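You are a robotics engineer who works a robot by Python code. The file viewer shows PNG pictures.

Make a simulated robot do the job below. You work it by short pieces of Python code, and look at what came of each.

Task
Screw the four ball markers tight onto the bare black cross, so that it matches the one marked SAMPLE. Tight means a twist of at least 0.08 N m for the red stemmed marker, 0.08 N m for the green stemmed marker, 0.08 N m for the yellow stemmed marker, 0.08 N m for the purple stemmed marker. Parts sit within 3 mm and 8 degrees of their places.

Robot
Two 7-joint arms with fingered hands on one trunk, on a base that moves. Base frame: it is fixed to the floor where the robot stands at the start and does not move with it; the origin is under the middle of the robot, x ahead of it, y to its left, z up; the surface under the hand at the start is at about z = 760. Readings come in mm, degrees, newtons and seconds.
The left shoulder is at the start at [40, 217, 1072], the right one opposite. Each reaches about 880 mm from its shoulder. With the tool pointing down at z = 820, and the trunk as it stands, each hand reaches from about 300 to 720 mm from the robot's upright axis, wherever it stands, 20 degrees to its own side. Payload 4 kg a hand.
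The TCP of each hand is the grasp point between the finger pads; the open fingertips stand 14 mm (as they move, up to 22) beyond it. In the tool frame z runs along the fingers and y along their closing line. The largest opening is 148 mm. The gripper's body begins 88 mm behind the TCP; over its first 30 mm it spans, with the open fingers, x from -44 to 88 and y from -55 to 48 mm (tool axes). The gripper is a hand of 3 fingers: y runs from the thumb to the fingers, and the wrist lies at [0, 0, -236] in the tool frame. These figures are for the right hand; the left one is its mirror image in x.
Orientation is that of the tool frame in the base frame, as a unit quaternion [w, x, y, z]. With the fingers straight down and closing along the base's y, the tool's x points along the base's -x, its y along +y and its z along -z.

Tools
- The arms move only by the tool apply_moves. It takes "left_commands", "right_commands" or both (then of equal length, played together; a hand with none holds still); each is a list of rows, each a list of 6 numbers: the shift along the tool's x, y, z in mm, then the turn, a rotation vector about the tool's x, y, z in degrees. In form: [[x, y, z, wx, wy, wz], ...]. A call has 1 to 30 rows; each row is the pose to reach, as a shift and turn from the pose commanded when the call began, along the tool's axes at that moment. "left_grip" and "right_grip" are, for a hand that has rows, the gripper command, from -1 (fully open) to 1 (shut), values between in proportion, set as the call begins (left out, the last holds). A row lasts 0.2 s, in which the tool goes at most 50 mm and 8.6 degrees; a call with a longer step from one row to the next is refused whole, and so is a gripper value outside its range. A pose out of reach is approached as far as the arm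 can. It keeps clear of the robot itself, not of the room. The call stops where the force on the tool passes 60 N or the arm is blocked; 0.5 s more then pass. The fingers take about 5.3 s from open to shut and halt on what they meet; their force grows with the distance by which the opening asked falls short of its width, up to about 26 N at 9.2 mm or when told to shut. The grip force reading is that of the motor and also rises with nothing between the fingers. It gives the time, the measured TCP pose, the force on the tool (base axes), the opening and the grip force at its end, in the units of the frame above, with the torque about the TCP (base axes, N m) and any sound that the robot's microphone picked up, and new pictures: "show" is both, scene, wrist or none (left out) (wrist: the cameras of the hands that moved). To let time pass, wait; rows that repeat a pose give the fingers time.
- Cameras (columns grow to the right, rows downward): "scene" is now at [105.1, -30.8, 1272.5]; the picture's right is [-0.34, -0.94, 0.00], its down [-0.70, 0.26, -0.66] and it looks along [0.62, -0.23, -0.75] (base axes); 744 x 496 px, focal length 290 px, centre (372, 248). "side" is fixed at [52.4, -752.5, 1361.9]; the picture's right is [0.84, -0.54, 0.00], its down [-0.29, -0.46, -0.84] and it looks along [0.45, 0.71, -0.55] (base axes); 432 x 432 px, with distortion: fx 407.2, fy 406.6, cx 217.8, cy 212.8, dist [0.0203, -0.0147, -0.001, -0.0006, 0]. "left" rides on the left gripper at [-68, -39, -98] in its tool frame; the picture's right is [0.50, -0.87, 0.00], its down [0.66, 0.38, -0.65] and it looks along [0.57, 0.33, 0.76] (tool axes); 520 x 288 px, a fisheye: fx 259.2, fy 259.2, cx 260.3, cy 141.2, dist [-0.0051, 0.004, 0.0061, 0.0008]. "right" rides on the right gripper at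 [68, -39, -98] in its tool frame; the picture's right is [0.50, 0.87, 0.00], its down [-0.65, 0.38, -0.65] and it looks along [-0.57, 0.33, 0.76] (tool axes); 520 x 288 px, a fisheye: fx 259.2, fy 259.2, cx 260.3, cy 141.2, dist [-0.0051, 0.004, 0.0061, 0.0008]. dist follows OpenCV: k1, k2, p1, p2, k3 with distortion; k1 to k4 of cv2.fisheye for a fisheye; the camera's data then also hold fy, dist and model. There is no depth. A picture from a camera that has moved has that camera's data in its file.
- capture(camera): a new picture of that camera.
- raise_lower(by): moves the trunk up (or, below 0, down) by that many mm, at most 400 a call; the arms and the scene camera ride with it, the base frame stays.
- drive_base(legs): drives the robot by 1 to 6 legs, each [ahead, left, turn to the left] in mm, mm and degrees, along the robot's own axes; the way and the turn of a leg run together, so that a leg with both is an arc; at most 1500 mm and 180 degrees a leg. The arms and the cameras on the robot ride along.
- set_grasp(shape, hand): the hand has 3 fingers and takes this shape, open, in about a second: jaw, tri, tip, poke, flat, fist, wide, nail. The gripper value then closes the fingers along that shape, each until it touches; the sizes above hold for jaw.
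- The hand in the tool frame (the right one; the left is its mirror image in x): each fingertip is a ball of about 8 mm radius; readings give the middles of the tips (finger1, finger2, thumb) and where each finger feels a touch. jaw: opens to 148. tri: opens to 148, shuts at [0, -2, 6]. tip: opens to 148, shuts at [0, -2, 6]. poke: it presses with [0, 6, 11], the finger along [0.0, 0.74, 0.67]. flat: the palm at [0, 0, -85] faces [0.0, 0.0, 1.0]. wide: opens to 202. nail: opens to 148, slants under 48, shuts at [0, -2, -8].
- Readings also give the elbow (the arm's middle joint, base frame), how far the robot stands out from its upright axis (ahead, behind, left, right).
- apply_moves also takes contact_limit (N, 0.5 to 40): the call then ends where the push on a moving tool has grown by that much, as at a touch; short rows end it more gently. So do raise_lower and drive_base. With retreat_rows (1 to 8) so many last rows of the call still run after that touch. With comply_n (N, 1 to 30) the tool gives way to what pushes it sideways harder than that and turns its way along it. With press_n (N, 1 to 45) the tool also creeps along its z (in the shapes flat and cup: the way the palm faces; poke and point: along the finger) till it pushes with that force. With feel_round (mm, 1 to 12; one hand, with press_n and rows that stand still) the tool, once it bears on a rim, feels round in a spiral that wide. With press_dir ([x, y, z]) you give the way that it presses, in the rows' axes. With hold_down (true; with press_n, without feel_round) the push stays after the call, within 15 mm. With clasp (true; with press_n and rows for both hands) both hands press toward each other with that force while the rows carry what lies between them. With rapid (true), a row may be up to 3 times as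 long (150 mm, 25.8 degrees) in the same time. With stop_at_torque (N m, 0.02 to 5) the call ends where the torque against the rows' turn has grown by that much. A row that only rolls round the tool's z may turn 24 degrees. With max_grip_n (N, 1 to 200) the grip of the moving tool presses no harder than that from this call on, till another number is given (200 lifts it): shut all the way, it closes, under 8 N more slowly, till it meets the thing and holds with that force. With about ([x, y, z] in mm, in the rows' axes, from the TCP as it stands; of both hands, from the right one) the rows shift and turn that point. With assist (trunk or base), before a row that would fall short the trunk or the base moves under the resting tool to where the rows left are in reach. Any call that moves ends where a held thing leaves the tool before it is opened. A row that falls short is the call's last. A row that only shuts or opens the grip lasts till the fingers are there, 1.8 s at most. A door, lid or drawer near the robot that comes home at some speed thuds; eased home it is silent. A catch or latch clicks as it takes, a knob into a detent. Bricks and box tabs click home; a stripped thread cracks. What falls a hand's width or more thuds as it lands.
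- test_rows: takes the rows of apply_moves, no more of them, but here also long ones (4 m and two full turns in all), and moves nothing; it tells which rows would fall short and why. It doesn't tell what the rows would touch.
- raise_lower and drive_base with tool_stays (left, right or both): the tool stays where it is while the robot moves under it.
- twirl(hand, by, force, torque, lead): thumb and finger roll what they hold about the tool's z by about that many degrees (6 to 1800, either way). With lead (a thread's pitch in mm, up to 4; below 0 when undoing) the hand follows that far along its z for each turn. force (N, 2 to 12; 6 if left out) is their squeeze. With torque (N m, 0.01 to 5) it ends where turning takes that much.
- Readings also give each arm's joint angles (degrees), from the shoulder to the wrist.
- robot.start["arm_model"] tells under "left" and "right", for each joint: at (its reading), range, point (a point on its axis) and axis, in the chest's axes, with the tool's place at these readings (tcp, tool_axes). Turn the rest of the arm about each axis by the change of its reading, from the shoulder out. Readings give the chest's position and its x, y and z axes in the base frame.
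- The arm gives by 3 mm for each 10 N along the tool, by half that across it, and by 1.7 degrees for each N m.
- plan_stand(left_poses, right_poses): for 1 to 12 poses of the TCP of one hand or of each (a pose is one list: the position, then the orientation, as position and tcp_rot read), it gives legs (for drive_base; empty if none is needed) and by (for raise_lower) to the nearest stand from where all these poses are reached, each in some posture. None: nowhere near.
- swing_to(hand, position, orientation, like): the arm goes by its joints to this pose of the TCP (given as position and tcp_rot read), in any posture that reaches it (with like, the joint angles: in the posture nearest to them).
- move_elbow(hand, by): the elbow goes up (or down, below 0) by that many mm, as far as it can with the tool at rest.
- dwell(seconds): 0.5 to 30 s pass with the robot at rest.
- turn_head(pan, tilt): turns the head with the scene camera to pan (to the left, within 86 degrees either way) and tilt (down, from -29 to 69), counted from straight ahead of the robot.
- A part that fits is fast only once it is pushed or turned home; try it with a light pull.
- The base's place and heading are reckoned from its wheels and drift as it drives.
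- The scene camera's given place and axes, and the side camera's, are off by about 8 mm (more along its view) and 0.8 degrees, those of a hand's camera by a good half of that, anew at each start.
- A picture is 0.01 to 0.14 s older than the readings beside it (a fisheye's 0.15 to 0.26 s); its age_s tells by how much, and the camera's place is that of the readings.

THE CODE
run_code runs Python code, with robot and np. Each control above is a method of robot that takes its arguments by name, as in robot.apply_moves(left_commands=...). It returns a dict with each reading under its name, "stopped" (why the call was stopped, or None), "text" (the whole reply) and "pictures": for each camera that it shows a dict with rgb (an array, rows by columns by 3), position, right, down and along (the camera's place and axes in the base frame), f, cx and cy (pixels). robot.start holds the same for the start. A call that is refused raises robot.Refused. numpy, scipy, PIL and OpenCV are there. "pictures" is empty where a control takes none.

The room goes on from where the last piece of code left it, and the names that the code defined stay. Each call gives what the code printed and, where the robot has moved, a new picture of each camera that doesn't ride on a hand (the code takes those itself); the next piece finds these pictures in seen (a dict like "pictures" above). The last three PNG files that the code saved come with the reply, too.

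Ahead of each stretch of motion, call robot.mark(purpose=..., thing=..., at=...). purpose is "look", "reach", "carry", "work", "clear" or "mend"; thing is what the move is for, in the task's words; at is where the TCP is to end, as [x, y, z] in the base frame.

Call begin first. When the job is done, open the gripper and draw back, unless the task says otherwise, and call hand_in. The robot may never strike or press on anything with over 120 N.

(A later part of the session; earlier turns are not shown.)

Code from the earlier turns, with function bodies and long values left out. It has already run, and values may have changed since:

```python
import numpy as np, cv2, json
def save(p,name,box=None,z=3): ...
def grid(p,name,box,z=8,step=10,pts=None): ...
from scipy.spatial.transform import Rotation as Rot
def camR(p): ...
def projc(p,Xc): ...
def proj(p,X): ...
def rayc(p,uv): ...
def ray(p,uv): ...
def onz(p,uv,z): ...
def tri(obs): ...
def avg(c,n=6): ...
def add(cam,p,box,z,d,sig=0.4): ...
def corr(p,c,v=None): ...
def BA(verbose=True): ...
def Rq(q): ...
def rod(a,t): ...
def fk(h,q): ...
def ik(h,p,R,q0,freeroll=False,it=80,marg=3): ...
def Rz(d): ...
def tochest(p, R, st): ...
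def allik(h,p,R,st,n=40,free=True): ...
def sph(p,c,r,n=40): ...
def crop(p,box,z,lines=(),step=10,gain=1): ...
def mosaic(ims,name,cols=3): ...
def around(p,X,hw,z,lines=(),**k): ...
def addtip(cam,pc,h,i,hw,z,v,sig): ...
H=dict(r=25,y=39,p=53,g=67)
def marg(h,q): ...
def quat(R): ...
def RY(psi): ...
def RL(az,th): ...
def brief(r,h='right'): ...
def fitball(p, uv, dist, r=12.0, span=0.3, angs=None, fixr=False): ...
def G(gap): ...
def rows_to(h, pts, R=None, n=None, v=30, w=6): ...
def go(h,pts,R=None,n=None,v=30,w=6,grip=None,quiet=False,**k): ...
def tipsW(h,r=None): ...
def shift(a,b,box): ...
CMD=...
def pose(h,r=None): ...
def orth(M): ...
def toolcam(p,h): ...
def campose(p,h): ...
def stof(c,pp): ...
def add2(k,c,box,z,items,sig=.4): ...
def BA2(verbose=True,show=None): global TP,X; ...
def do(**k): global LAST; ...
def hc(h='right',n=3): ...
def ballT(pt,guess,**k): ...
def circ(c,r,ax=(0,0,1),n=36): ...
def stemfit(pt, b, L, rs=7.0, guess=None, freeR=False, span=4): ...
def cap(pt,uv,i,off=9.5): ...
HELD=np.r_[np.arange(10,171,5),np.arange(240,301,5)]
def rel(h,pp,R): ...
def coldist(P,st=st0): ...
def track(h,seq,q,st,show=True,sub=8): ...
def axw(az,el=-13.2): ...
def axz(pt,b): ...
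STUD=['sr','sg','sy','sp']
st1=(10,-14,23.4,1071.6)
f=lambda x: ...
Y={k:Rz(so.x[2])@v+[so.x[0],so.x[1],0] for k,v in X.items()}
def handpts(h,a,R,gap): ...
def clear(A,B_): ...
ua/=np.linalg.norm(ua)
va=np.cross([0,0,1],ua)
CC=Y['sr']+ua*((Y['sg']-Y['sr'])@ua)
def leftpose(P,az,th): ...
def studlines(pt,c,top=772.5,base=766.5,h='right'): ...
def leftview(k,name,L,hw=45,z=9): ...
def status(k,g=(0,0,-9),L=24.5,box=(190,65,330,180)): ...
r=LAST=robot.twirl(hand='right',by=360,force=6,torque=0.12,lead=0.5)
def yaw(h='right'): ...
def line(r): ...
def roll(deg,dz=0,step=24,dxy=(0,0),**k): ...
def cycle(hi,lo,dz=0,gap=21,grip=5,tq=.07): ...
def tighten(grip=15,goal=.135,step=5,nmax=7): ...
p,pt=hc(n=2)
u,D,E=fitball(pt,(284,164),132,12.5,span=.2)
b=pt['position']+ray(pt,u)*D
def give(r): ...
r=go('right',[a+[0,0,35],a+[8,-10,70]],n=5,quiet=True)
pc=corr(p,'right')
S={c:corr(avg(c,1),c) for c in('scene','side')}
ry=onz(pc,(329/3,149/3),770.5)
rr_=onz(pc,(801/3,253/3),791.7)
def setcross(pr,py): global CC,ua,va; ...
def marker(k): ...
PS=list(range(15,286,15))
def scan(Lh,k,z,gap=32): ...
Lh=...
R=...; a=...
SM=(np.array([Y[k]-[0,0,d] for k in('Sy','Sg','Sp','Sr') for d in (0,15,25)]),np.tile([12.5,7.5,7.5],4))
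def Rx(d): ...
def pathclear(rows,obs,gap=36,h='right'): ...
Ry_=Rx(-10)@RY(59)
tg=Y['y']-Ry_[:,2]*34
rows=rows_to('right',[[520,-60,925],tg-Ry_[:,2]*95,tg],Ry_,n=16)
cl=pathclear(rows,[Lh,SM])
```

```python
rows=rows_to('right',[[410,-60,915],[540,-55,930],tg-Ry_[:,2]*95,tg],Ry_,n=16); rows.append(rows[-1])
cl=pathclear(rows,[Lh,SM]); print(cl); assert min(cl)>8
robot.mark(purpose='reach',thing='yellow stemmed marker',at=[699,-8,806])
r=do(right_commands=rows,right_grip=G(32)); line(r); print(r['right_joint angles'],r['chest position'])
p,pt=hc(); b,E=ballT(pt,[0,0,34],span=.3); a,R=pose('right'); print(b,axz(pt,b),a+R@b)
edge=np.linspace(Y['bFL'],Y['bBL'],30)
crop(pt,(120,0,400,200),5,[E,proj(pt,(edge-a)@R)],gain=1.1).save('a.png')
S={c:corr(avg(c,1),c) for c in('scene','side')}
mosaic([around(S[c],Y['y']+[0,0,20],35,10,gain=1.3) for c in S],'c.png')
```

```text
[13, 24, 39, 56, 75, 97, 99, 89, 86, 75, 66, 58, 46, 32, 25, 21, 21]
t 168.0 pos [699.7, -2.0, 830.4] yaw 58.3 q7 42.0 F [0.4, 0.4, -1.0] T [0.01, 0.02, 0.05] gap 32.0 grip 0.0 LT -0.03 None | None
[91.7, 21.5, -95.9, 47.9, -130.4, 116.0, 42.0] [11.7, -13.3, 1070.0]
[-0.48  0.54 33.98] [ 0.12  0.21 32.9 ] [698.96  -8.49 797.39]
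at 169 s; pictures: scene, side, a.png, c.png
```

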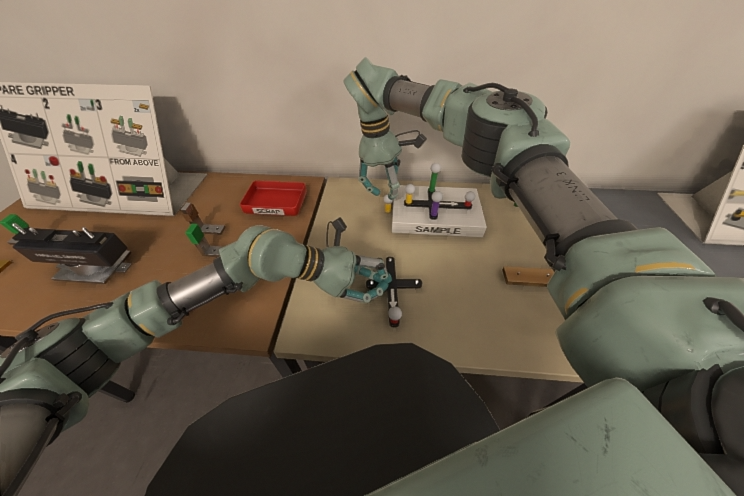

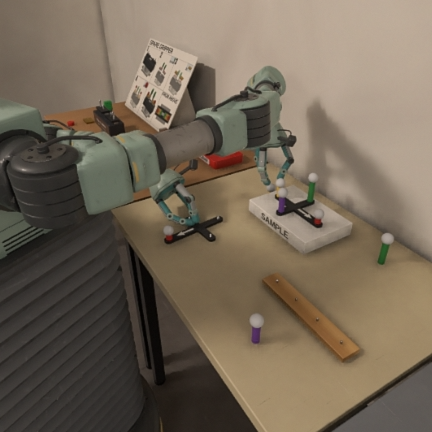

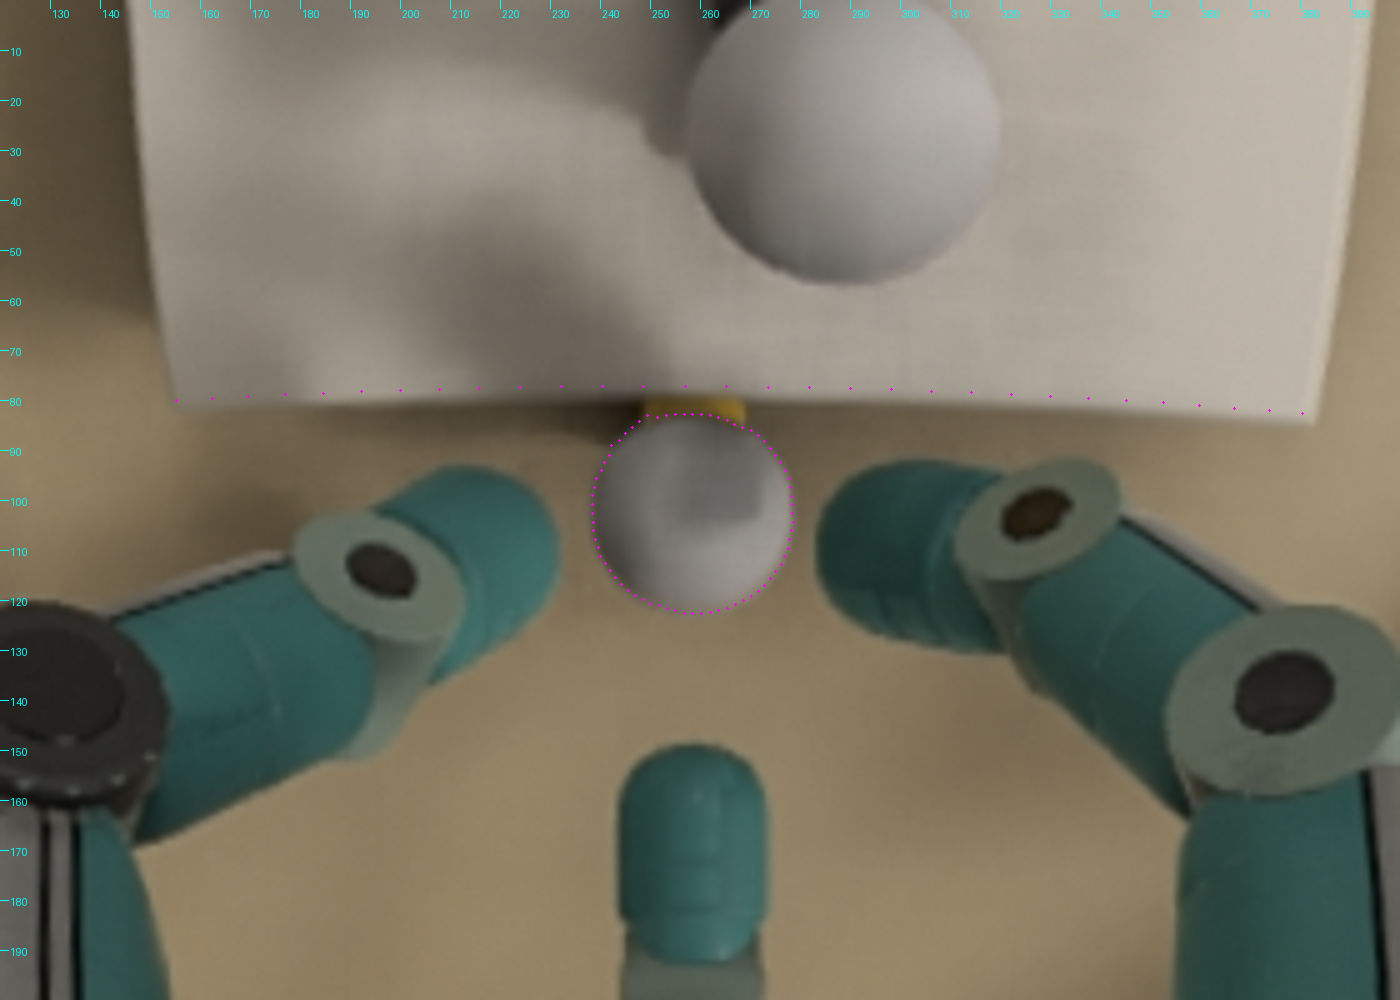

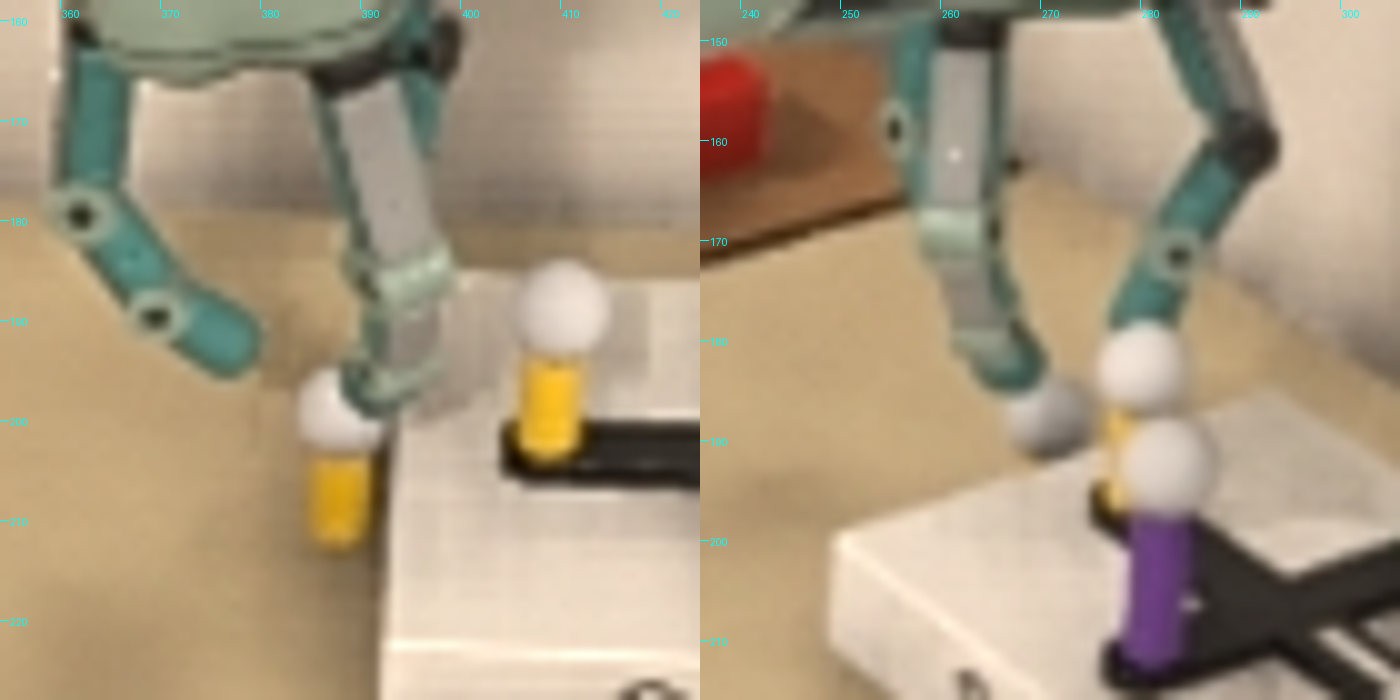

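```python
a,R=pose('right')
r=go('right',[a+R@[-.4,.5,25.8]],n=6,contact_limit=3,quiet=True); line(r)
p,pt=hc(n=2); b,E=ballT(pt,[0,0,8],span=.2); a,R=pose('right'); print(b,axz(pt,b),r.get('right_touch'))
crop(pt,(170,60,350,190),7,[E],gain=1.2).save('a.png')
```

```text
t 172.8 stopped stopped in row 6 (right hand): the force on the tool changed by as much as was asked; the commanded pose now lies on the row's line, as far along as the tool got
  right position [700.8, -5.9, 807.8]
  right tcp_rot [-0.044, -0.491, 0.867, -0.075]
  right wrist_force [0.2, -0.2, 0.9]
  right ft_torque [-0.02, -0.04, -0.01]
  right finger_gap 32.8
  right grip_force 0.1
  right fingertips [[20.9, 11.7, 6.4], [-21.6, 11.8, 6.1], [-0.2, -23.7, 6.6]]
  right joint angles [89.4, 21.6, -95.5, 47.2, -130.5, 113.5, 42.8]
   {'left_still pressing with': 10, 'left_touch': [[-5.6, 0.7, 7.3], [5.1, 1.3, 6.4], None], 'right_touch': [[20.5, 9.9, 15.8], None, None], "right joints allow a turn about the tool's z of": [140.0, -220.0], 'robot x, y, heading': [6.6, -16.7, 23.4], 'chest position': [11.5, -13.3, 1070.0], 'stopped in row 6 (right hand)': "the force on the tool changed by as much as was asked; the commanded pose now lies on the row's line, as far along as the tool got"}
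t 172.8 pos [700.8, -5.9, 807.8] yaw 58.7 q7 42.8 F [0.2, -0.2, 0.9] T [-0.02, -0.04, -0.01] gap 32.8 grip 0.1 LT 0.04 None | stopped in row 6 (right hand): the force on the tool changed by as much as was asked; the commanded pose now lies on the row's line, as far along as the tool got
[ 0.74  1.87 10.56] [ 1.    1.72 10.16] [[20.5, 9.9, 15.8], None, None]
at 173 s; pictures: scene, side, a.png
```

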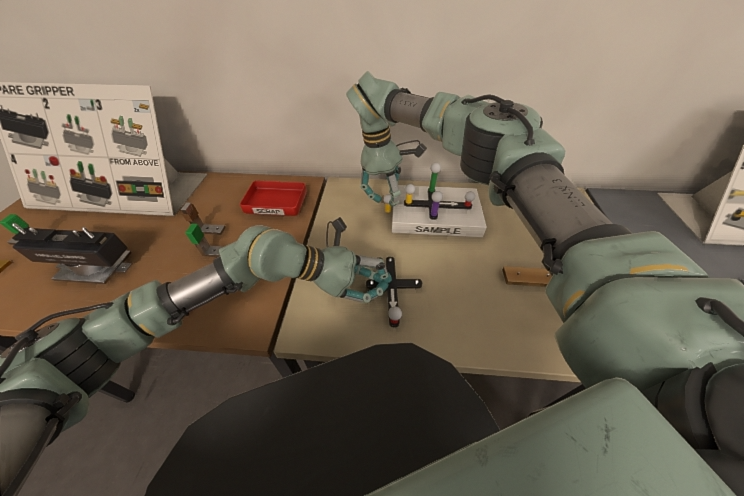

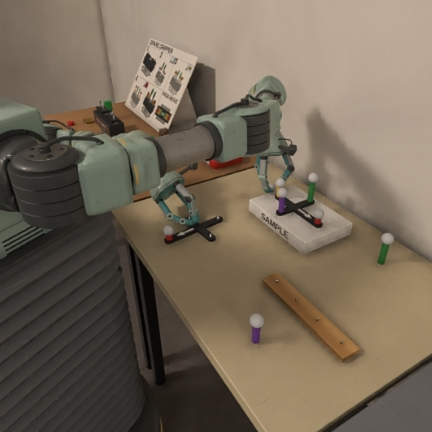

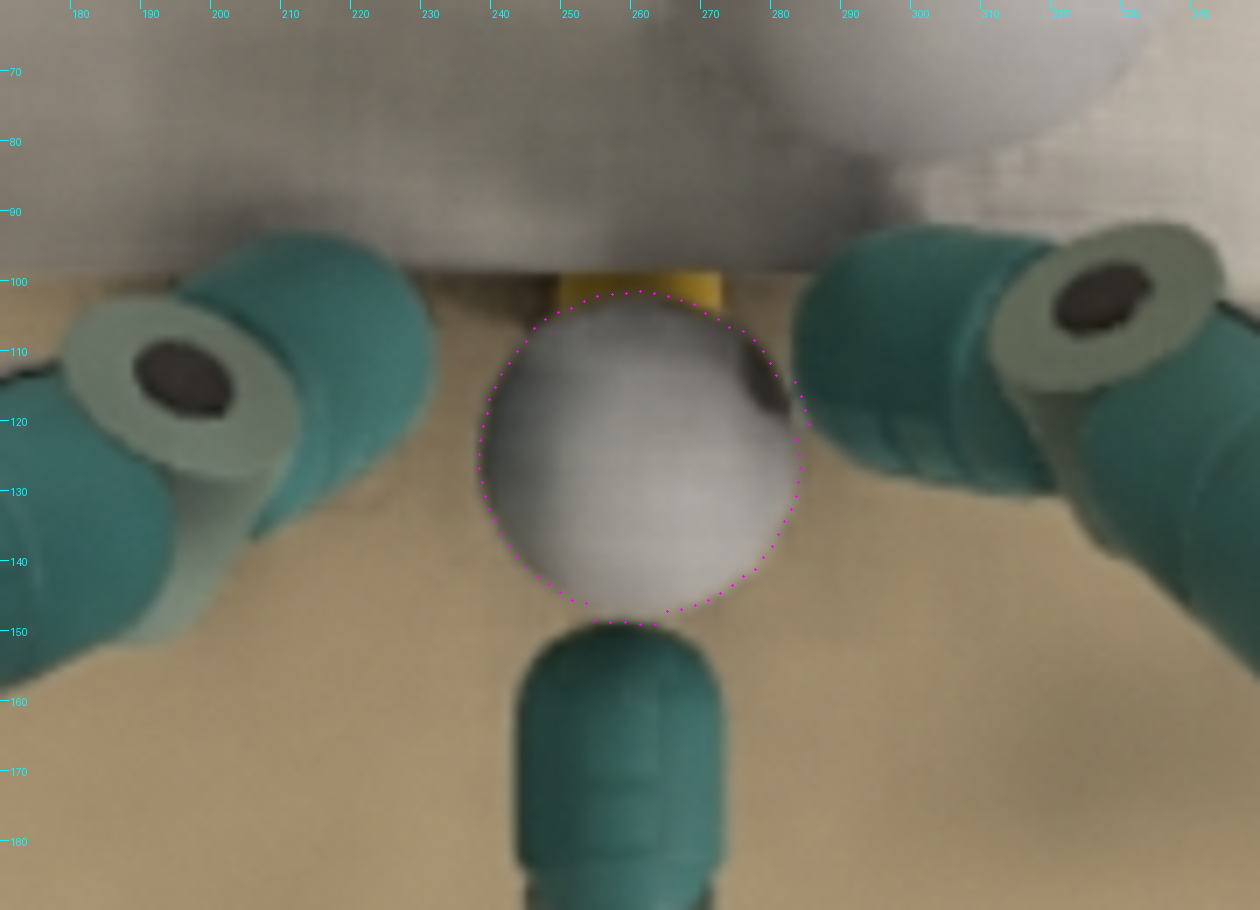

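```python
a,R=pose('right'); Bw=a+R@np.array([.85,1.8,10.3]); R2=Rx(-7)@R
w=rel('right',Bw-R2[:,2]*9.2,R2)
r=do(right_commands=[[v/2 for v in w],w,w],right_grip=G(29)); line(r)
p,pt=hc(n=1); b,E=ballT(pt,[0,0,9],span=.15,angs=HELD); print(b,axz(pt,b),r.get('right_touch'))
assert np.linalg.norm(axz(pt,b)[:2])<1.6 and 7<axz(pt,b)[2]<11
r=do(right_commands=[[0]*6],right_grip=G(20),max_grip_n=1.8); line(r); give(r)
assert r['right_finger_gap']>21.5
a,R=pose('right'); robot.mark(purpose='carry',thing='yellow stemmed marker',at=[float(v) for v in (a+[-20,36,0]).round(0)])
r=do(right_commands=[rel('right',a+d,R) for d in ([0,1,2.5],[-5,9,3.5],[-12,22,3.5],[-18,33,2.5],[-20,36,1.5],[-20,36,0])]); line(r); give(r)
p,pt=hc(n=1); b,E=ballT(pt,[0,0,9],span=.2,angs=HELD); print(b,axz(pt,b)); a,R=pose('right'); dn=R.T@[0,0,-1]
crop(pt,(170,40,350,190),7,[E,proj(pt,circ(b+38.5*dn,7.2,dn))],gain=1.2).save('a.png')
```

```text
t 177.0 pos [698.4, -6.7, 806.4] yaw 57.8 q7 40.4 F [0.0, -0.6, 0.1] T [-0.02, 0.04, 0.01] gap 30.0 grip 0.0 LT -0.01 None | None
[-0.64  1.91 11.22] [0.67 1.16 9.24] None
t 178.2 pos [698.5, -6.9, 806.5] yaw 57.7 q7 40.4 F [0.01, -0.03, 0.09] T [-0.01, -0.01, -0.01] gap 24.1 grip 1.5 LT -0.01 None | None
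    side give [-0.2  0.4 -1. ] touch [[10.2, 5.9, 7.6], [-10.5, 6.4, 6.7], [0.5, -11.7, 6.8]] left F [-1.2, -0.3, 10.4]
t 180.0 pos [679.0, 29.6, 807.1] yaw 57.7 q7 44.3 F [0.0, -0.1, -0.4] T [0.0, 0.01, 0.01] gap 22.9 grip 2.0 LT -0.02 None | None
    side give [-0.2  0.1 -1. ] touch [[10.1, 5.7, 6.7], [-11.3, 5.8, 6.6], [-0.1, -11.4, 7.3]] left F [-0.8, 0.2, 9.9]
[-0.68  0.11  9.48] [-0.11 -0.2   8.64]
at 180 s; pictures: scene, side, a.png
```

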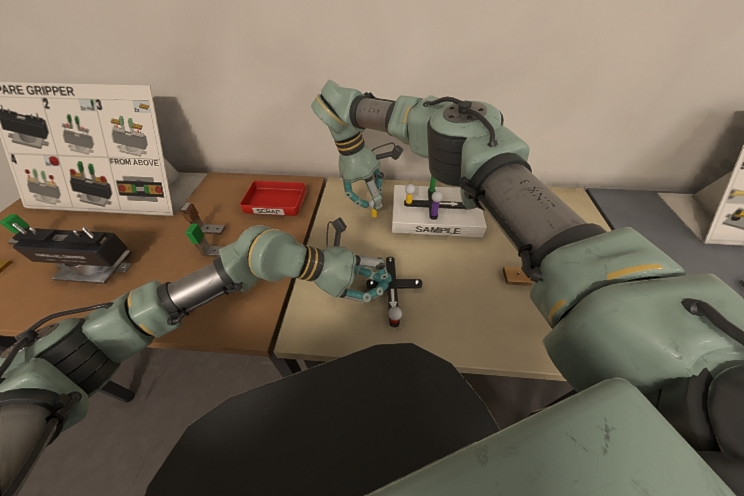

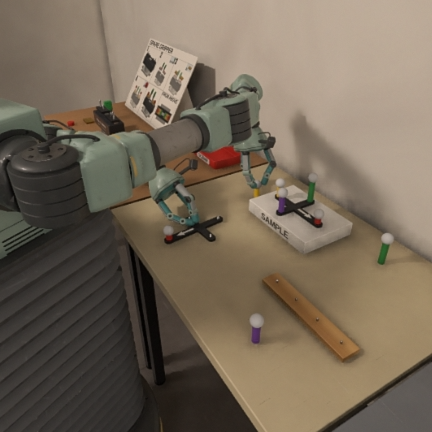

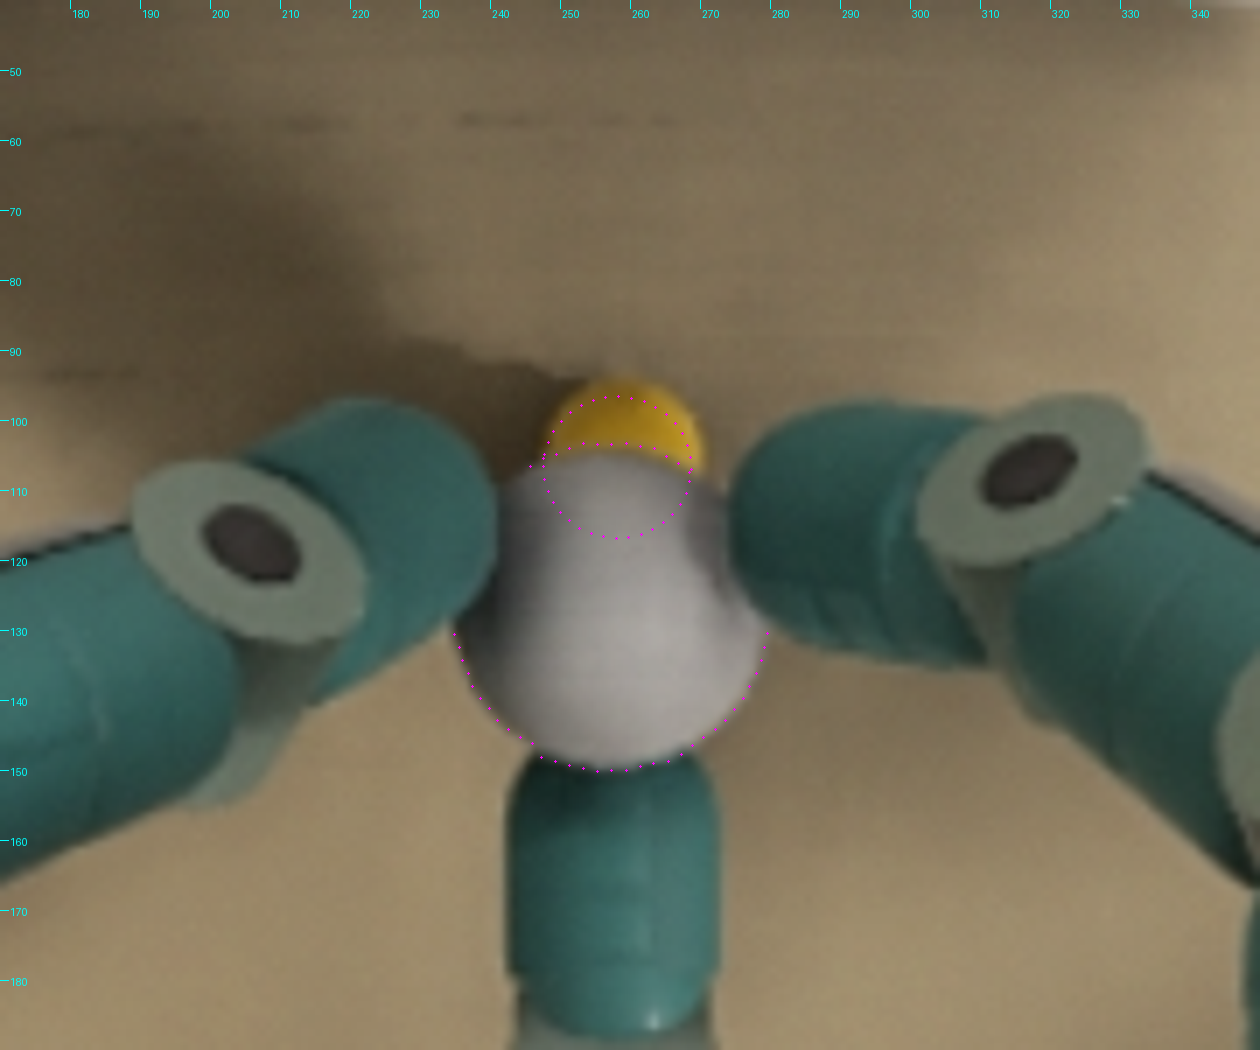

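```python
a,R=pose('right'); dn=R.T@[0,0,-1.]
r=do(right_commands=[[*(dn*1.0),0,0,0]]); line(r)
r=do(right_commands=[[0]*6]*3,right_grip=G(35)); line(r)
p,pt=hc(n=1); b,E=ballT(pt,[0,0,8.5],span=.25); print(b,axz(pt,b)); a,R=pose('right')
assert np.linalg.norm(b-[0,0,8.5])<5
Bw=a+R@b; print(Bw); R2=RY(59)
robot.mark(purpose='reach',thing='yellow stemmed marker',at=[float(v) for v in (Bw+[0,0,-11]).round(0)])
rv=Rot.from_matrix(R2@R.T).as_rotvec(); rows=[]
for e,d in [(.2,8.5),(.5,8),(.8,6),(1,2),(1,-4),(1,-9),(1,-11),(1,-11)]:
    Ri=Rot.from_rotvec(rv*e).as_matrix()@R; rows.append(rel('right',Bw-Ri[:,2]*d,Ri))
r=do(right_commands=rows); line(r)
p,pt=hc(n=1); b,E=ballT(pt,[0,0,-11],span=.25); c,rs,E2=stemfit(pt,b,38.5,7.27); print(b,axz(pt,b),c)
crop(pt,(170,60,350,200),7,[E,E2],gain=1.2).save('a.png')
```

```text
t 182.6 pos [679.0, 29.4, 807.0] yaw 57.7 q7 44.3 F [-0.5, 0.1, 0.4] T [0.02, 0.02, 0.01] gap 22.9 grip 1.4 LT -0.02 None | None
t 184.1 pos [678.4, 29.2, 806.2] yaw 57.7 q7 44.2 F [-0.25, -0.07, 0.22] T [-0.02, 0.01, -0.01] gap 35.0 grip 0.1 LT 0.0 None | None
[-0.13  0.82  8.93] [0.32 0.57 8.26]
[678.16  29.1  796.73]
t 186.1 pos [678.4, 26.5, 787.1] yaw 58.9 q7 54.0 F [0.5, 0.4, -0.3] T [0.02, -0.02, 0.0] gap 35.1 grip 0.0 LT 0.01 None | None
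[ -0.71   0.27 -10.45] [ -0.05  -0.09 -11.26] [-0.53  0.36 28.05]
at 186 s; pictures: scene, side, a.png
```

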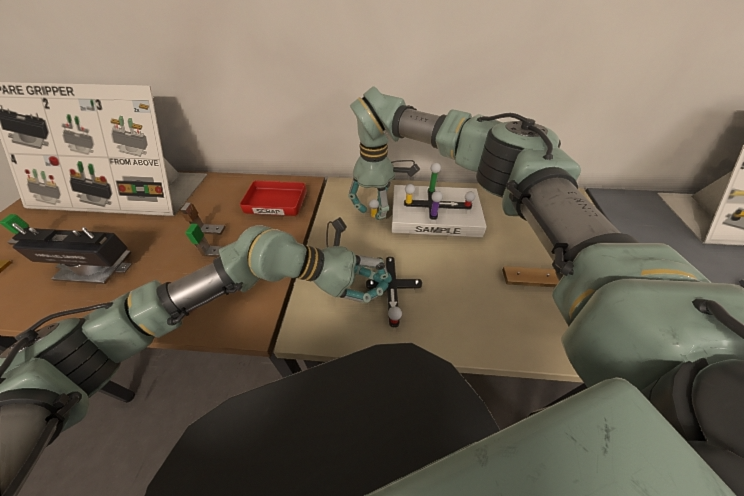

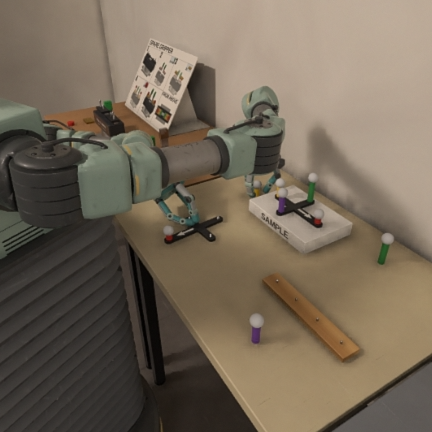

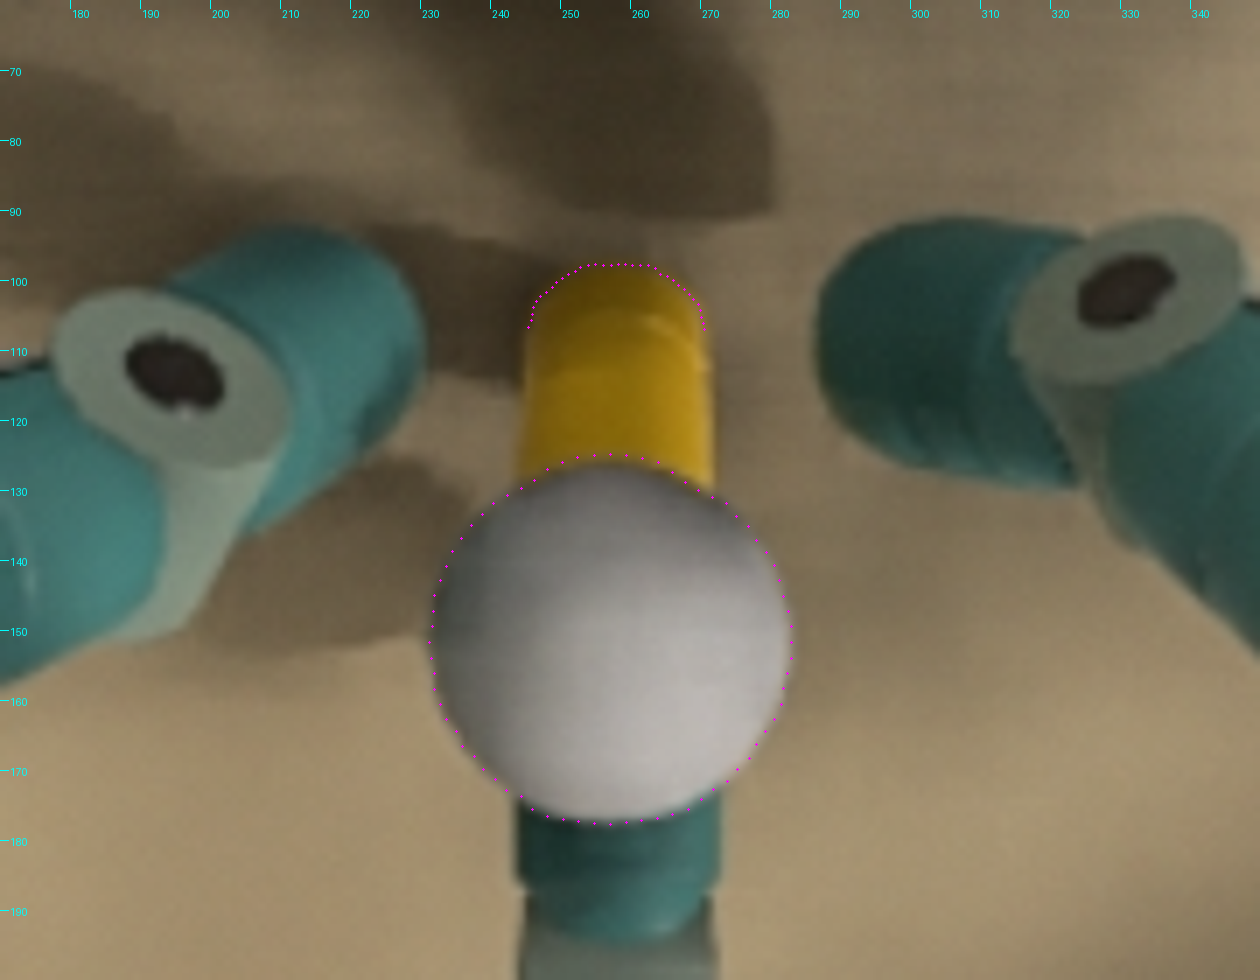

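```python
r=do(right_commands=[[-.3,.1,0,0,0,0]],right_grip=1,max_grip_n=6); line(r); give(r)
p,pt=hc(n=1); b,E=ballT(pt,[0,0,-12],span=.2); b=axz(pt,b); c,rs,E2=stemfit(pt,b,38.5,7.27); print(b,c)
crop(pt,(170,60,350,200),7,[E,proj(pt,circ(b+[0,0,38.5],7.27))],gain=1.2).save('a.png')
print(PS)
for P_,az,th,ro in [(va*24,118,53,120),(va*24,110,53,120),(-ua*20,100,53,120),(-ua*30,97,53,120),(-ua*30,97,53,0)]:
    a,R=leftpose(CC+P_,az,th); R=R@Rz(ro); a=a-[0,0,3]; L2=handpts('left',a,R,3)
    print(P_,az,th,ro,'red',round(clear(L2,marker('r'))),'\n y',scan(L2,'y',797,21),'\n yb',scan(L2,'y',814),'\n g',scan(L2,'g',820,21),'\n gb',scan(L2,'g',842))
    track('left',[(a,R)],LAST['left_joint angles'],st1)
```

```text
t 189.9 pos [679.3, 28.0, 786.3] yaw 59.1 q7 54.0 F [0.5, -1.3, 0.3] T [-0.02, 0.02, 0.0] gap 8.6 grip 4.0 LT -0.04 None | None
    side give [ 0.6 -0.4  0.4] touch [[7.3, 4.2, 7.3], [-6.8, 3.6, 6.4], [0.7, -7.3, 5.5]] left F [0.2, -0.6, 9.8]
[  0.44   0.78 -12.85] [-0.2   1.06 25.65]
[15, 30, 45, 60, 75, 90, 105, 120, 135, 150, 165, 180, 195, 210, 225, 240, 255, 270, 285]
[-1.45 23.96  0.  ] 118 53 120 red 36 
 y [-1, 3, 11, 20, 29, 18, 7, -1, -1, 3, 11, 20, 29, 18, 7, -1, -1, 3, 11] 
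 yb [2, 6, 14, 23, 30, 19, 8, 1, 2, 6, 14, 23, 30, 19, 8, 1, 2, 6, 14] 
 g [35, 27, 22, 19, 19, 25, 32, 41, 35, 27, 22, 19, 19, 25, 32, 41, 35, 27, 22] 
 gb [44, 35, 28, 24, 24, 29, 37, 47, 44, 35, 28, 24, 24, 29, 37, 47, 44, 35, 28]
   [  75.   18. -100.  105. -125.   32. -117.] 0.1 elbow [240. 412. 977.] fa [300. 344. 952.] wrist [372. 172. 920.] col 176
[-1.45 23.96  0.  ] 110 53 120 red 43 
 y [-2, 4, 11, 20, 27, 17, 5, -2, -2, 4, 11, 20, 27, 17, 5, -2, -2, 4, 11] 
 yb [1, 6, 14, 23, 29, 18, 7, 0, 1, 6, 14, 23, 29, 18, 7, 0, 1, 6, 14] 
 g [35, 28, 22, 19, 20, 25, 32, 41, 35, 28, 22, 19, 20, 25, 32, 41, 35, 28, 22] 
 gb [43, 35, 28, 24, 25, 30, 38, 47, 43, 35, 28, 24, 25, 30, 38, 47, 43, 35, 28]
   [  71.   17.  -94.  100. -104.   38. -148.] 0.1 elbow [235. 409. 958.] fa [303. 347. 939.] wrist [396. 183. 920.] col 202
[-19.96  -1.21  -0.  ] 100 53 120 red 20 
 y [10, 8, 13, 22, 26, 20, 17, 17, 10, 8, 13, 22, 26, 20, 17, 17, 10, 8, 9] 
 yb [10, 9, 15, 24, 32, 24, 20, 15, 10, 9, 15, 24, 32, 24, 20, 15, 10, 9, 15] 
 g [20, 23, 15, 7, 1, 1, 5, 13, 20, 23, 15, 7, 1, 1, 5, 13, 20, 23, 15] 
 gb [28, 29, 20, 11, 6, 6, 12, 20, 28, 29, 20, 11, 6, 6, 12, 20, 28, 29, 20]
   [  68.   14.  -89.   96.  -97.   47. -166.] 0.0 elbow [242. 389. 941.] fa [312. 328. 927.] wrist [409. 167. 920.] col 208
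[-29.95  -1.81  -0.  ] 97 53 120 red 14 
 y [20, 18, 21, 30, 32, 25, 21, 21, 20, 18, 21, 30, 32, 25, 21, 21, 20, 18, 11] 
 yb [18, 18, 23, 32, 37, 29, 24, 23, 18, 18, 23, 32, 37, 29, 24, 23, 18, 18, 23] 
 g [19, 26, 23, 14, 7, 4, 6, 11, 19, 26, 23, 14, 7, 4, 6, 11, 19, 26, 23] 
 gb [27, 34, 27, 18, 11, 9, 12, 19, 27, 34, 27, 18, 11, 9, 12, 19, 27, 34, 27]
   [  68.   14.  -88.   96.  -95.   49. -171.] 0.0 elbow [240. 389. 937.] fa [310. 328. 924.] wrist [409. 168. 920.] col 209
[-29.95  -1.81  -0.  ] 97 53 0 red 14 
 y [13, 13, 12, 4, 0, 2, 8, 13, 13, 13, 12, 4, 0, 2, 8, 0, -8, -4, 9] 
 yb [18, 18, 9, 0, -6, -3, 5, 16, 18, 18, 9, 0, -6, -3, 5, 14, 8, 10, 9] 
 g [19, 26, 23, 14, 7, 4, 6, 11, 19, 26, 23, 14, 7, 4, 6, 11, 19, 26, 23] 
 gb [27, 34, 27, 18, 11, 9, 12, 19, 27, 34, 27, 18, 11, 9, 12, 19, 27, 34, 27]
   [  62.   14.  -80.   96. -103.   57.  -53.] 0.1 elbow [230. 382. 909.] fa [303. 323. 904.] wrist [409. 168. 920.] col 209
at 190 s; pictures: scene, side, a.png
```

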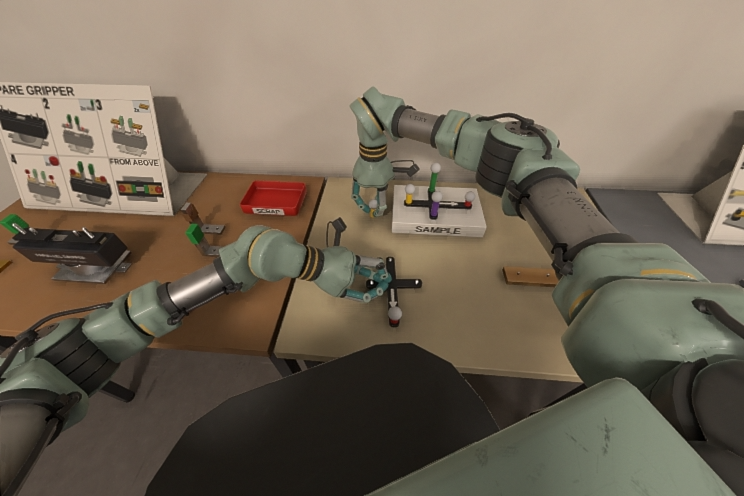

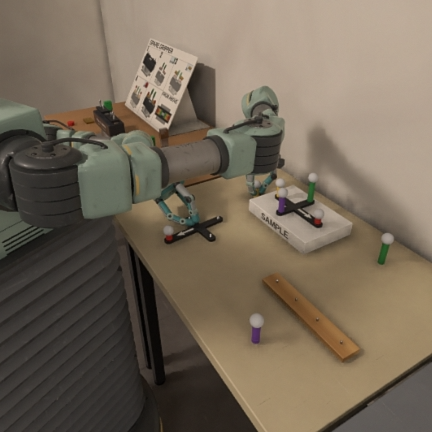

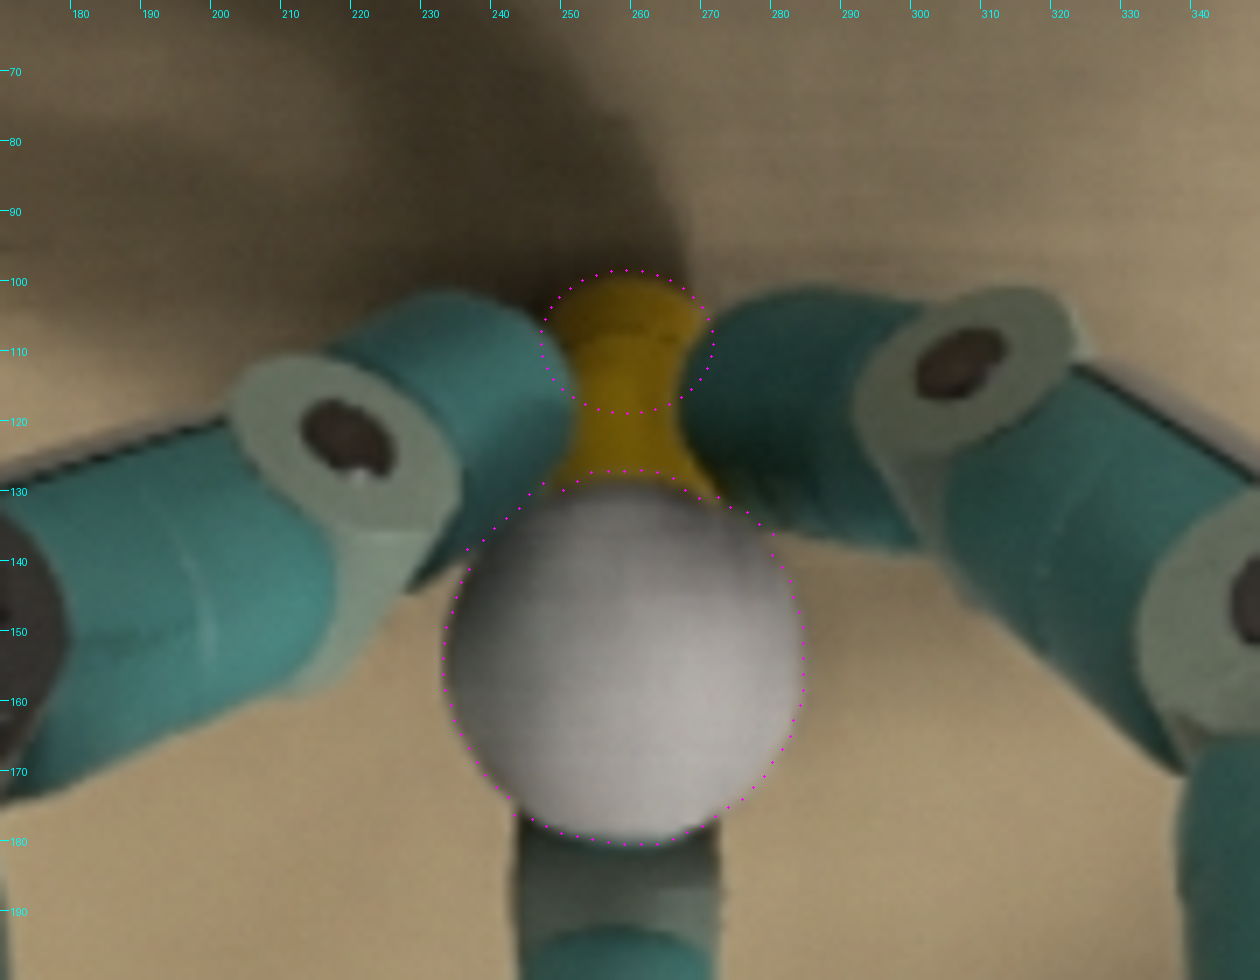

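```python
for s_,az,th,ro in [(34,104,53,0),(38,104,53,0),(30,112,53,0),(32,106,53,120),(28,110,53,120)]:
    a,R=leftpose(CC-ua*s_+va*1,az,th); R=R@Rz(ro); a=a-[0,0,3]; L2=handpts('left',a,R,3)
    print(s_,az,th,ro,'red',round(clear(L2,marker('r'))),'\n y',scan(L2,'y',797,21),'\n yb',scan(L2,'y',814),'\n g',scan(L2,'g',823,21),'\n gb',scan(L2,'g',842))
    track('left',[(a,R)],LAST['left_joint angles'],st1)
```

```text
34 104 53 0 red 8 
 y [25, 23, 25, 19, 14, 13, 17, 24, 25, 23, 25, 19, 14, 13, 17, 7, -8, -11, 1] 
 yb [24, 23, 25, 15, 8, 7, 12, 22, 24, 23, 25, 15, 8, 7, 12, 18, 7, 6, 14] 
 g [21, 28, 28, 19, 12, 8, 9, 14, 21, 28, 28, 19, 12, 8, 9, 14, 21, 28, 28] 
 gb [28, 36, 32, 23, 15, 12, 13, 19, 28, 36, 32, 23, 15, 12, 13, 19, 28, 36, 32]
   [  61.   16.  -81.  103. -113.   54.  -37.] 0.0 elbow [219. 390. 902.] fa [288. 326. 898.] wrist [383. 164. 920.] col 183
38 104 53 0 red 6 
 y [26, 26, 26, 22, 16, 14, 18, 25, 26, 26, 26, 22, 16, 14, 18, 10, -6, -12, -1] 
 yb [28, 26, 28, 18, 11, 8, 13, 21, 28, 26, 28, 18, 11, 8, 13, 21, 9, 5, 12] 
 g [21, 29, 31, 23, 15, 10, 11, 15, 21, 29, 31, 23, 15, 10, 11, 15, 21, 29, 31] 
 gb [28, 36, 36, 26, 18, 14, 14, 20, 28, 36, 36, 26, 18, 14, 14, 20, 28, 36, 36]
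   [  61.   16.  -81.  104. -114.   54.  -36.] 0.0 elbow [218. 392. 901.] fa [286. 327. 898.] wrist [379. 164. 920.] col 179
30 112 53 0 red 6 
 y [22, 20, 23, 30, 24, 23, 26, 30, 22, 20, 23, 30, 24, 23, 26, 12, -5, -11, 0] 
 yb [22, 20, 25, 26, 19, 17, 21, 29, 22, 20, 25, 26, 19, 17, 21, 23, 10, 6, 14] 
 g [21, 28, 24, 16, 10, 7, 8, 13, 21, 28, 24, 16, 10, 7, 8, 13, 21, 28, 24] 
 gb [28, 35, 30, 20, 13, 10, 12, 19, 28, 35, 30, 20, 13, 10, 12, 19, 28, 35, 30]
   [  59.   16.  -80.  107. -127.   54.  -21.] 0.0 elbow [212. 391. 891.] fa [277. 322. 891.] wrist [361. 156. 920.] col 160
32 106 53 120 red 8 
 y [23, 21, 24, 33, 42, 36, 31, 29, 23, 21, 24, 33, 42, 36, 31, 29, 23, 21, 20] 
 yb [23, 21, 26, 35, 44, 41, 37, 29, 23, 21, 26, 35, 44, 41, 37, 29, 23, 21, 26] 
 g [21, 28, 26, 18, 11, 7, 9, 14, 21, 28, 26, 18, 11, 7, 9, 14, 21, 28, 26] 
 gb [28, 35, 31, 21, 14, 11, 13, 19, 28, 35, 31, 21, 14, 11, 13, 19, 28, 35, 31]
   [  72.   16.  -96.  104. -107.   37. -145.] 0.1 elbow [240. 403. 959.] fa [302. 334. 940.] wrist [378. 162. 920.] col 178
28 110 53 120 red 8 
 y [20, 17, 21, 29, 38, 36, 31, 27, 20, 17, 21, 29, 38, 36, 31, 27, 20, 17, 21] 
 yb [20, 18, 23, 31, 40, 41, 37, 27, 20, 18, 23, 31, 40, 41, 37, 27, 20, 18, 23] 
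 g [21, 28, 23, 15, 8, 6, 8, 13, 21, 28, 23, 15, 8, 6, 8, 13, 21, 28, 23] 
 gb [28, 35, 28, 19, 12, 9, 12, 19, 28, 35, 28, 19, 12, 9, 12, 19, 28, 35, 28]
   [  74.   16.  -99.  106. -115.   33. -131.] 0.1 elbow [244. 403. 969.] fa [302. 333. 947.] wrist [369. 159. 920.] col 168
at 190 s; pictures: none, as the robot has not moved
```

```python
CMD['left']=list(pose('left',LAST))
aL,_=pose('left'); aLp,RLp=leftpose(CC-ua*33+va*1,108,53); Lh=handpts('left',aLp+[0,0,12],RLp,3)
a,R=pose('right'); tg=np.r_[Y['sy'][:2],815]
rr=rows_to('right',[a+[0,3,60],[610,25,870],tg+[0,0,45],tg],RY(220),n=24); rr.append(rr[-1])
BOX=(np.array([Y['bFL']+(Y['bBL']-Y['bFL'])*t for t in np.linspace(0,1,20)]+[Y['bFL']+(Y['bFR']-Y['bFL'])*t for t in np.linspace(0,1,30)]),np.zeros(50))
cl=pathclear(rr,[Lh,SM,BOX],12); print(cl); assert min(cl)>6
rl=rows_to('left',[aL+[0,0,26],aLp+[0,0,22],aLp+[0,0,15]],RLp,n=7); rl+=[rl[-1]]*(len(rr)-len(rl))
robot.mark(purpose='carry',thing='yellow stemmed marker',at=[523,-16,796])
r=do(left_commands=rl,right_commands=rr); line(r); print(r['left_position'],aLp,r['left_fingertips'],r['left_elbow'],r['right_joint angles'])
pl=avg('left',1); plc=corr(pl,'left'); aL,RL_=pose('left',r); print(campose(pl,'left')[0])
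crop(plc,(100,0,420,288),4,[proj(plc,[Y[k] for k in STUD]+[CC,CC-ua*33,CC-ua*64])],gain=1.3,step=20).save('b.png')
p,pt=hc(n=2); b,E=ballT(pt,[0,0,-12],span=.2); b=axz(pt,b); c,rs,E2=stemfit(pt,b,38.5,7.27); print(b,c); a,R=pose('right')
crop(pt,(210,65,310,140),14,[E,proj(pt,circ(b+[0,0,38.5],7.27))]+studlines(pt,a+R@b,774.5,767),gain=1.5).save('a.png')
```

```text
[25, 26, 28, 33, 39, 44, 46, 49, 53, 58, 63, 57, 51, 49, 51, 55, 41, 28, 20, 16, 16, 17, 19, 21, 21]
t 196.0 pos [522.3, -20.0, 815.9] yaw 219.8 q7 -70.2 F [-0.3, -0.3, -0.6] T [0.01, -0.01, 0.0] gap 9.8 grip 4.5 LT 0.0 None | None
[427.3, -19.3, 791.9] [428.87 -18.43 781.49] [[-8.0, 5.0, 5.3], [6.6, 5.0, 5.0], [0.5, -6.4, 5.8]] [223.1, 393.9, 903.7] [97.5, 43.3, -103.6, 109.4, -116.9, 95.8, -70.2]
[429.92 -18.71 790.42]
[  0.08   0.14 -12.54] [-0.54  1.15 25.96]
at 196 s; pictures: scene, side, b.png, a.png
```

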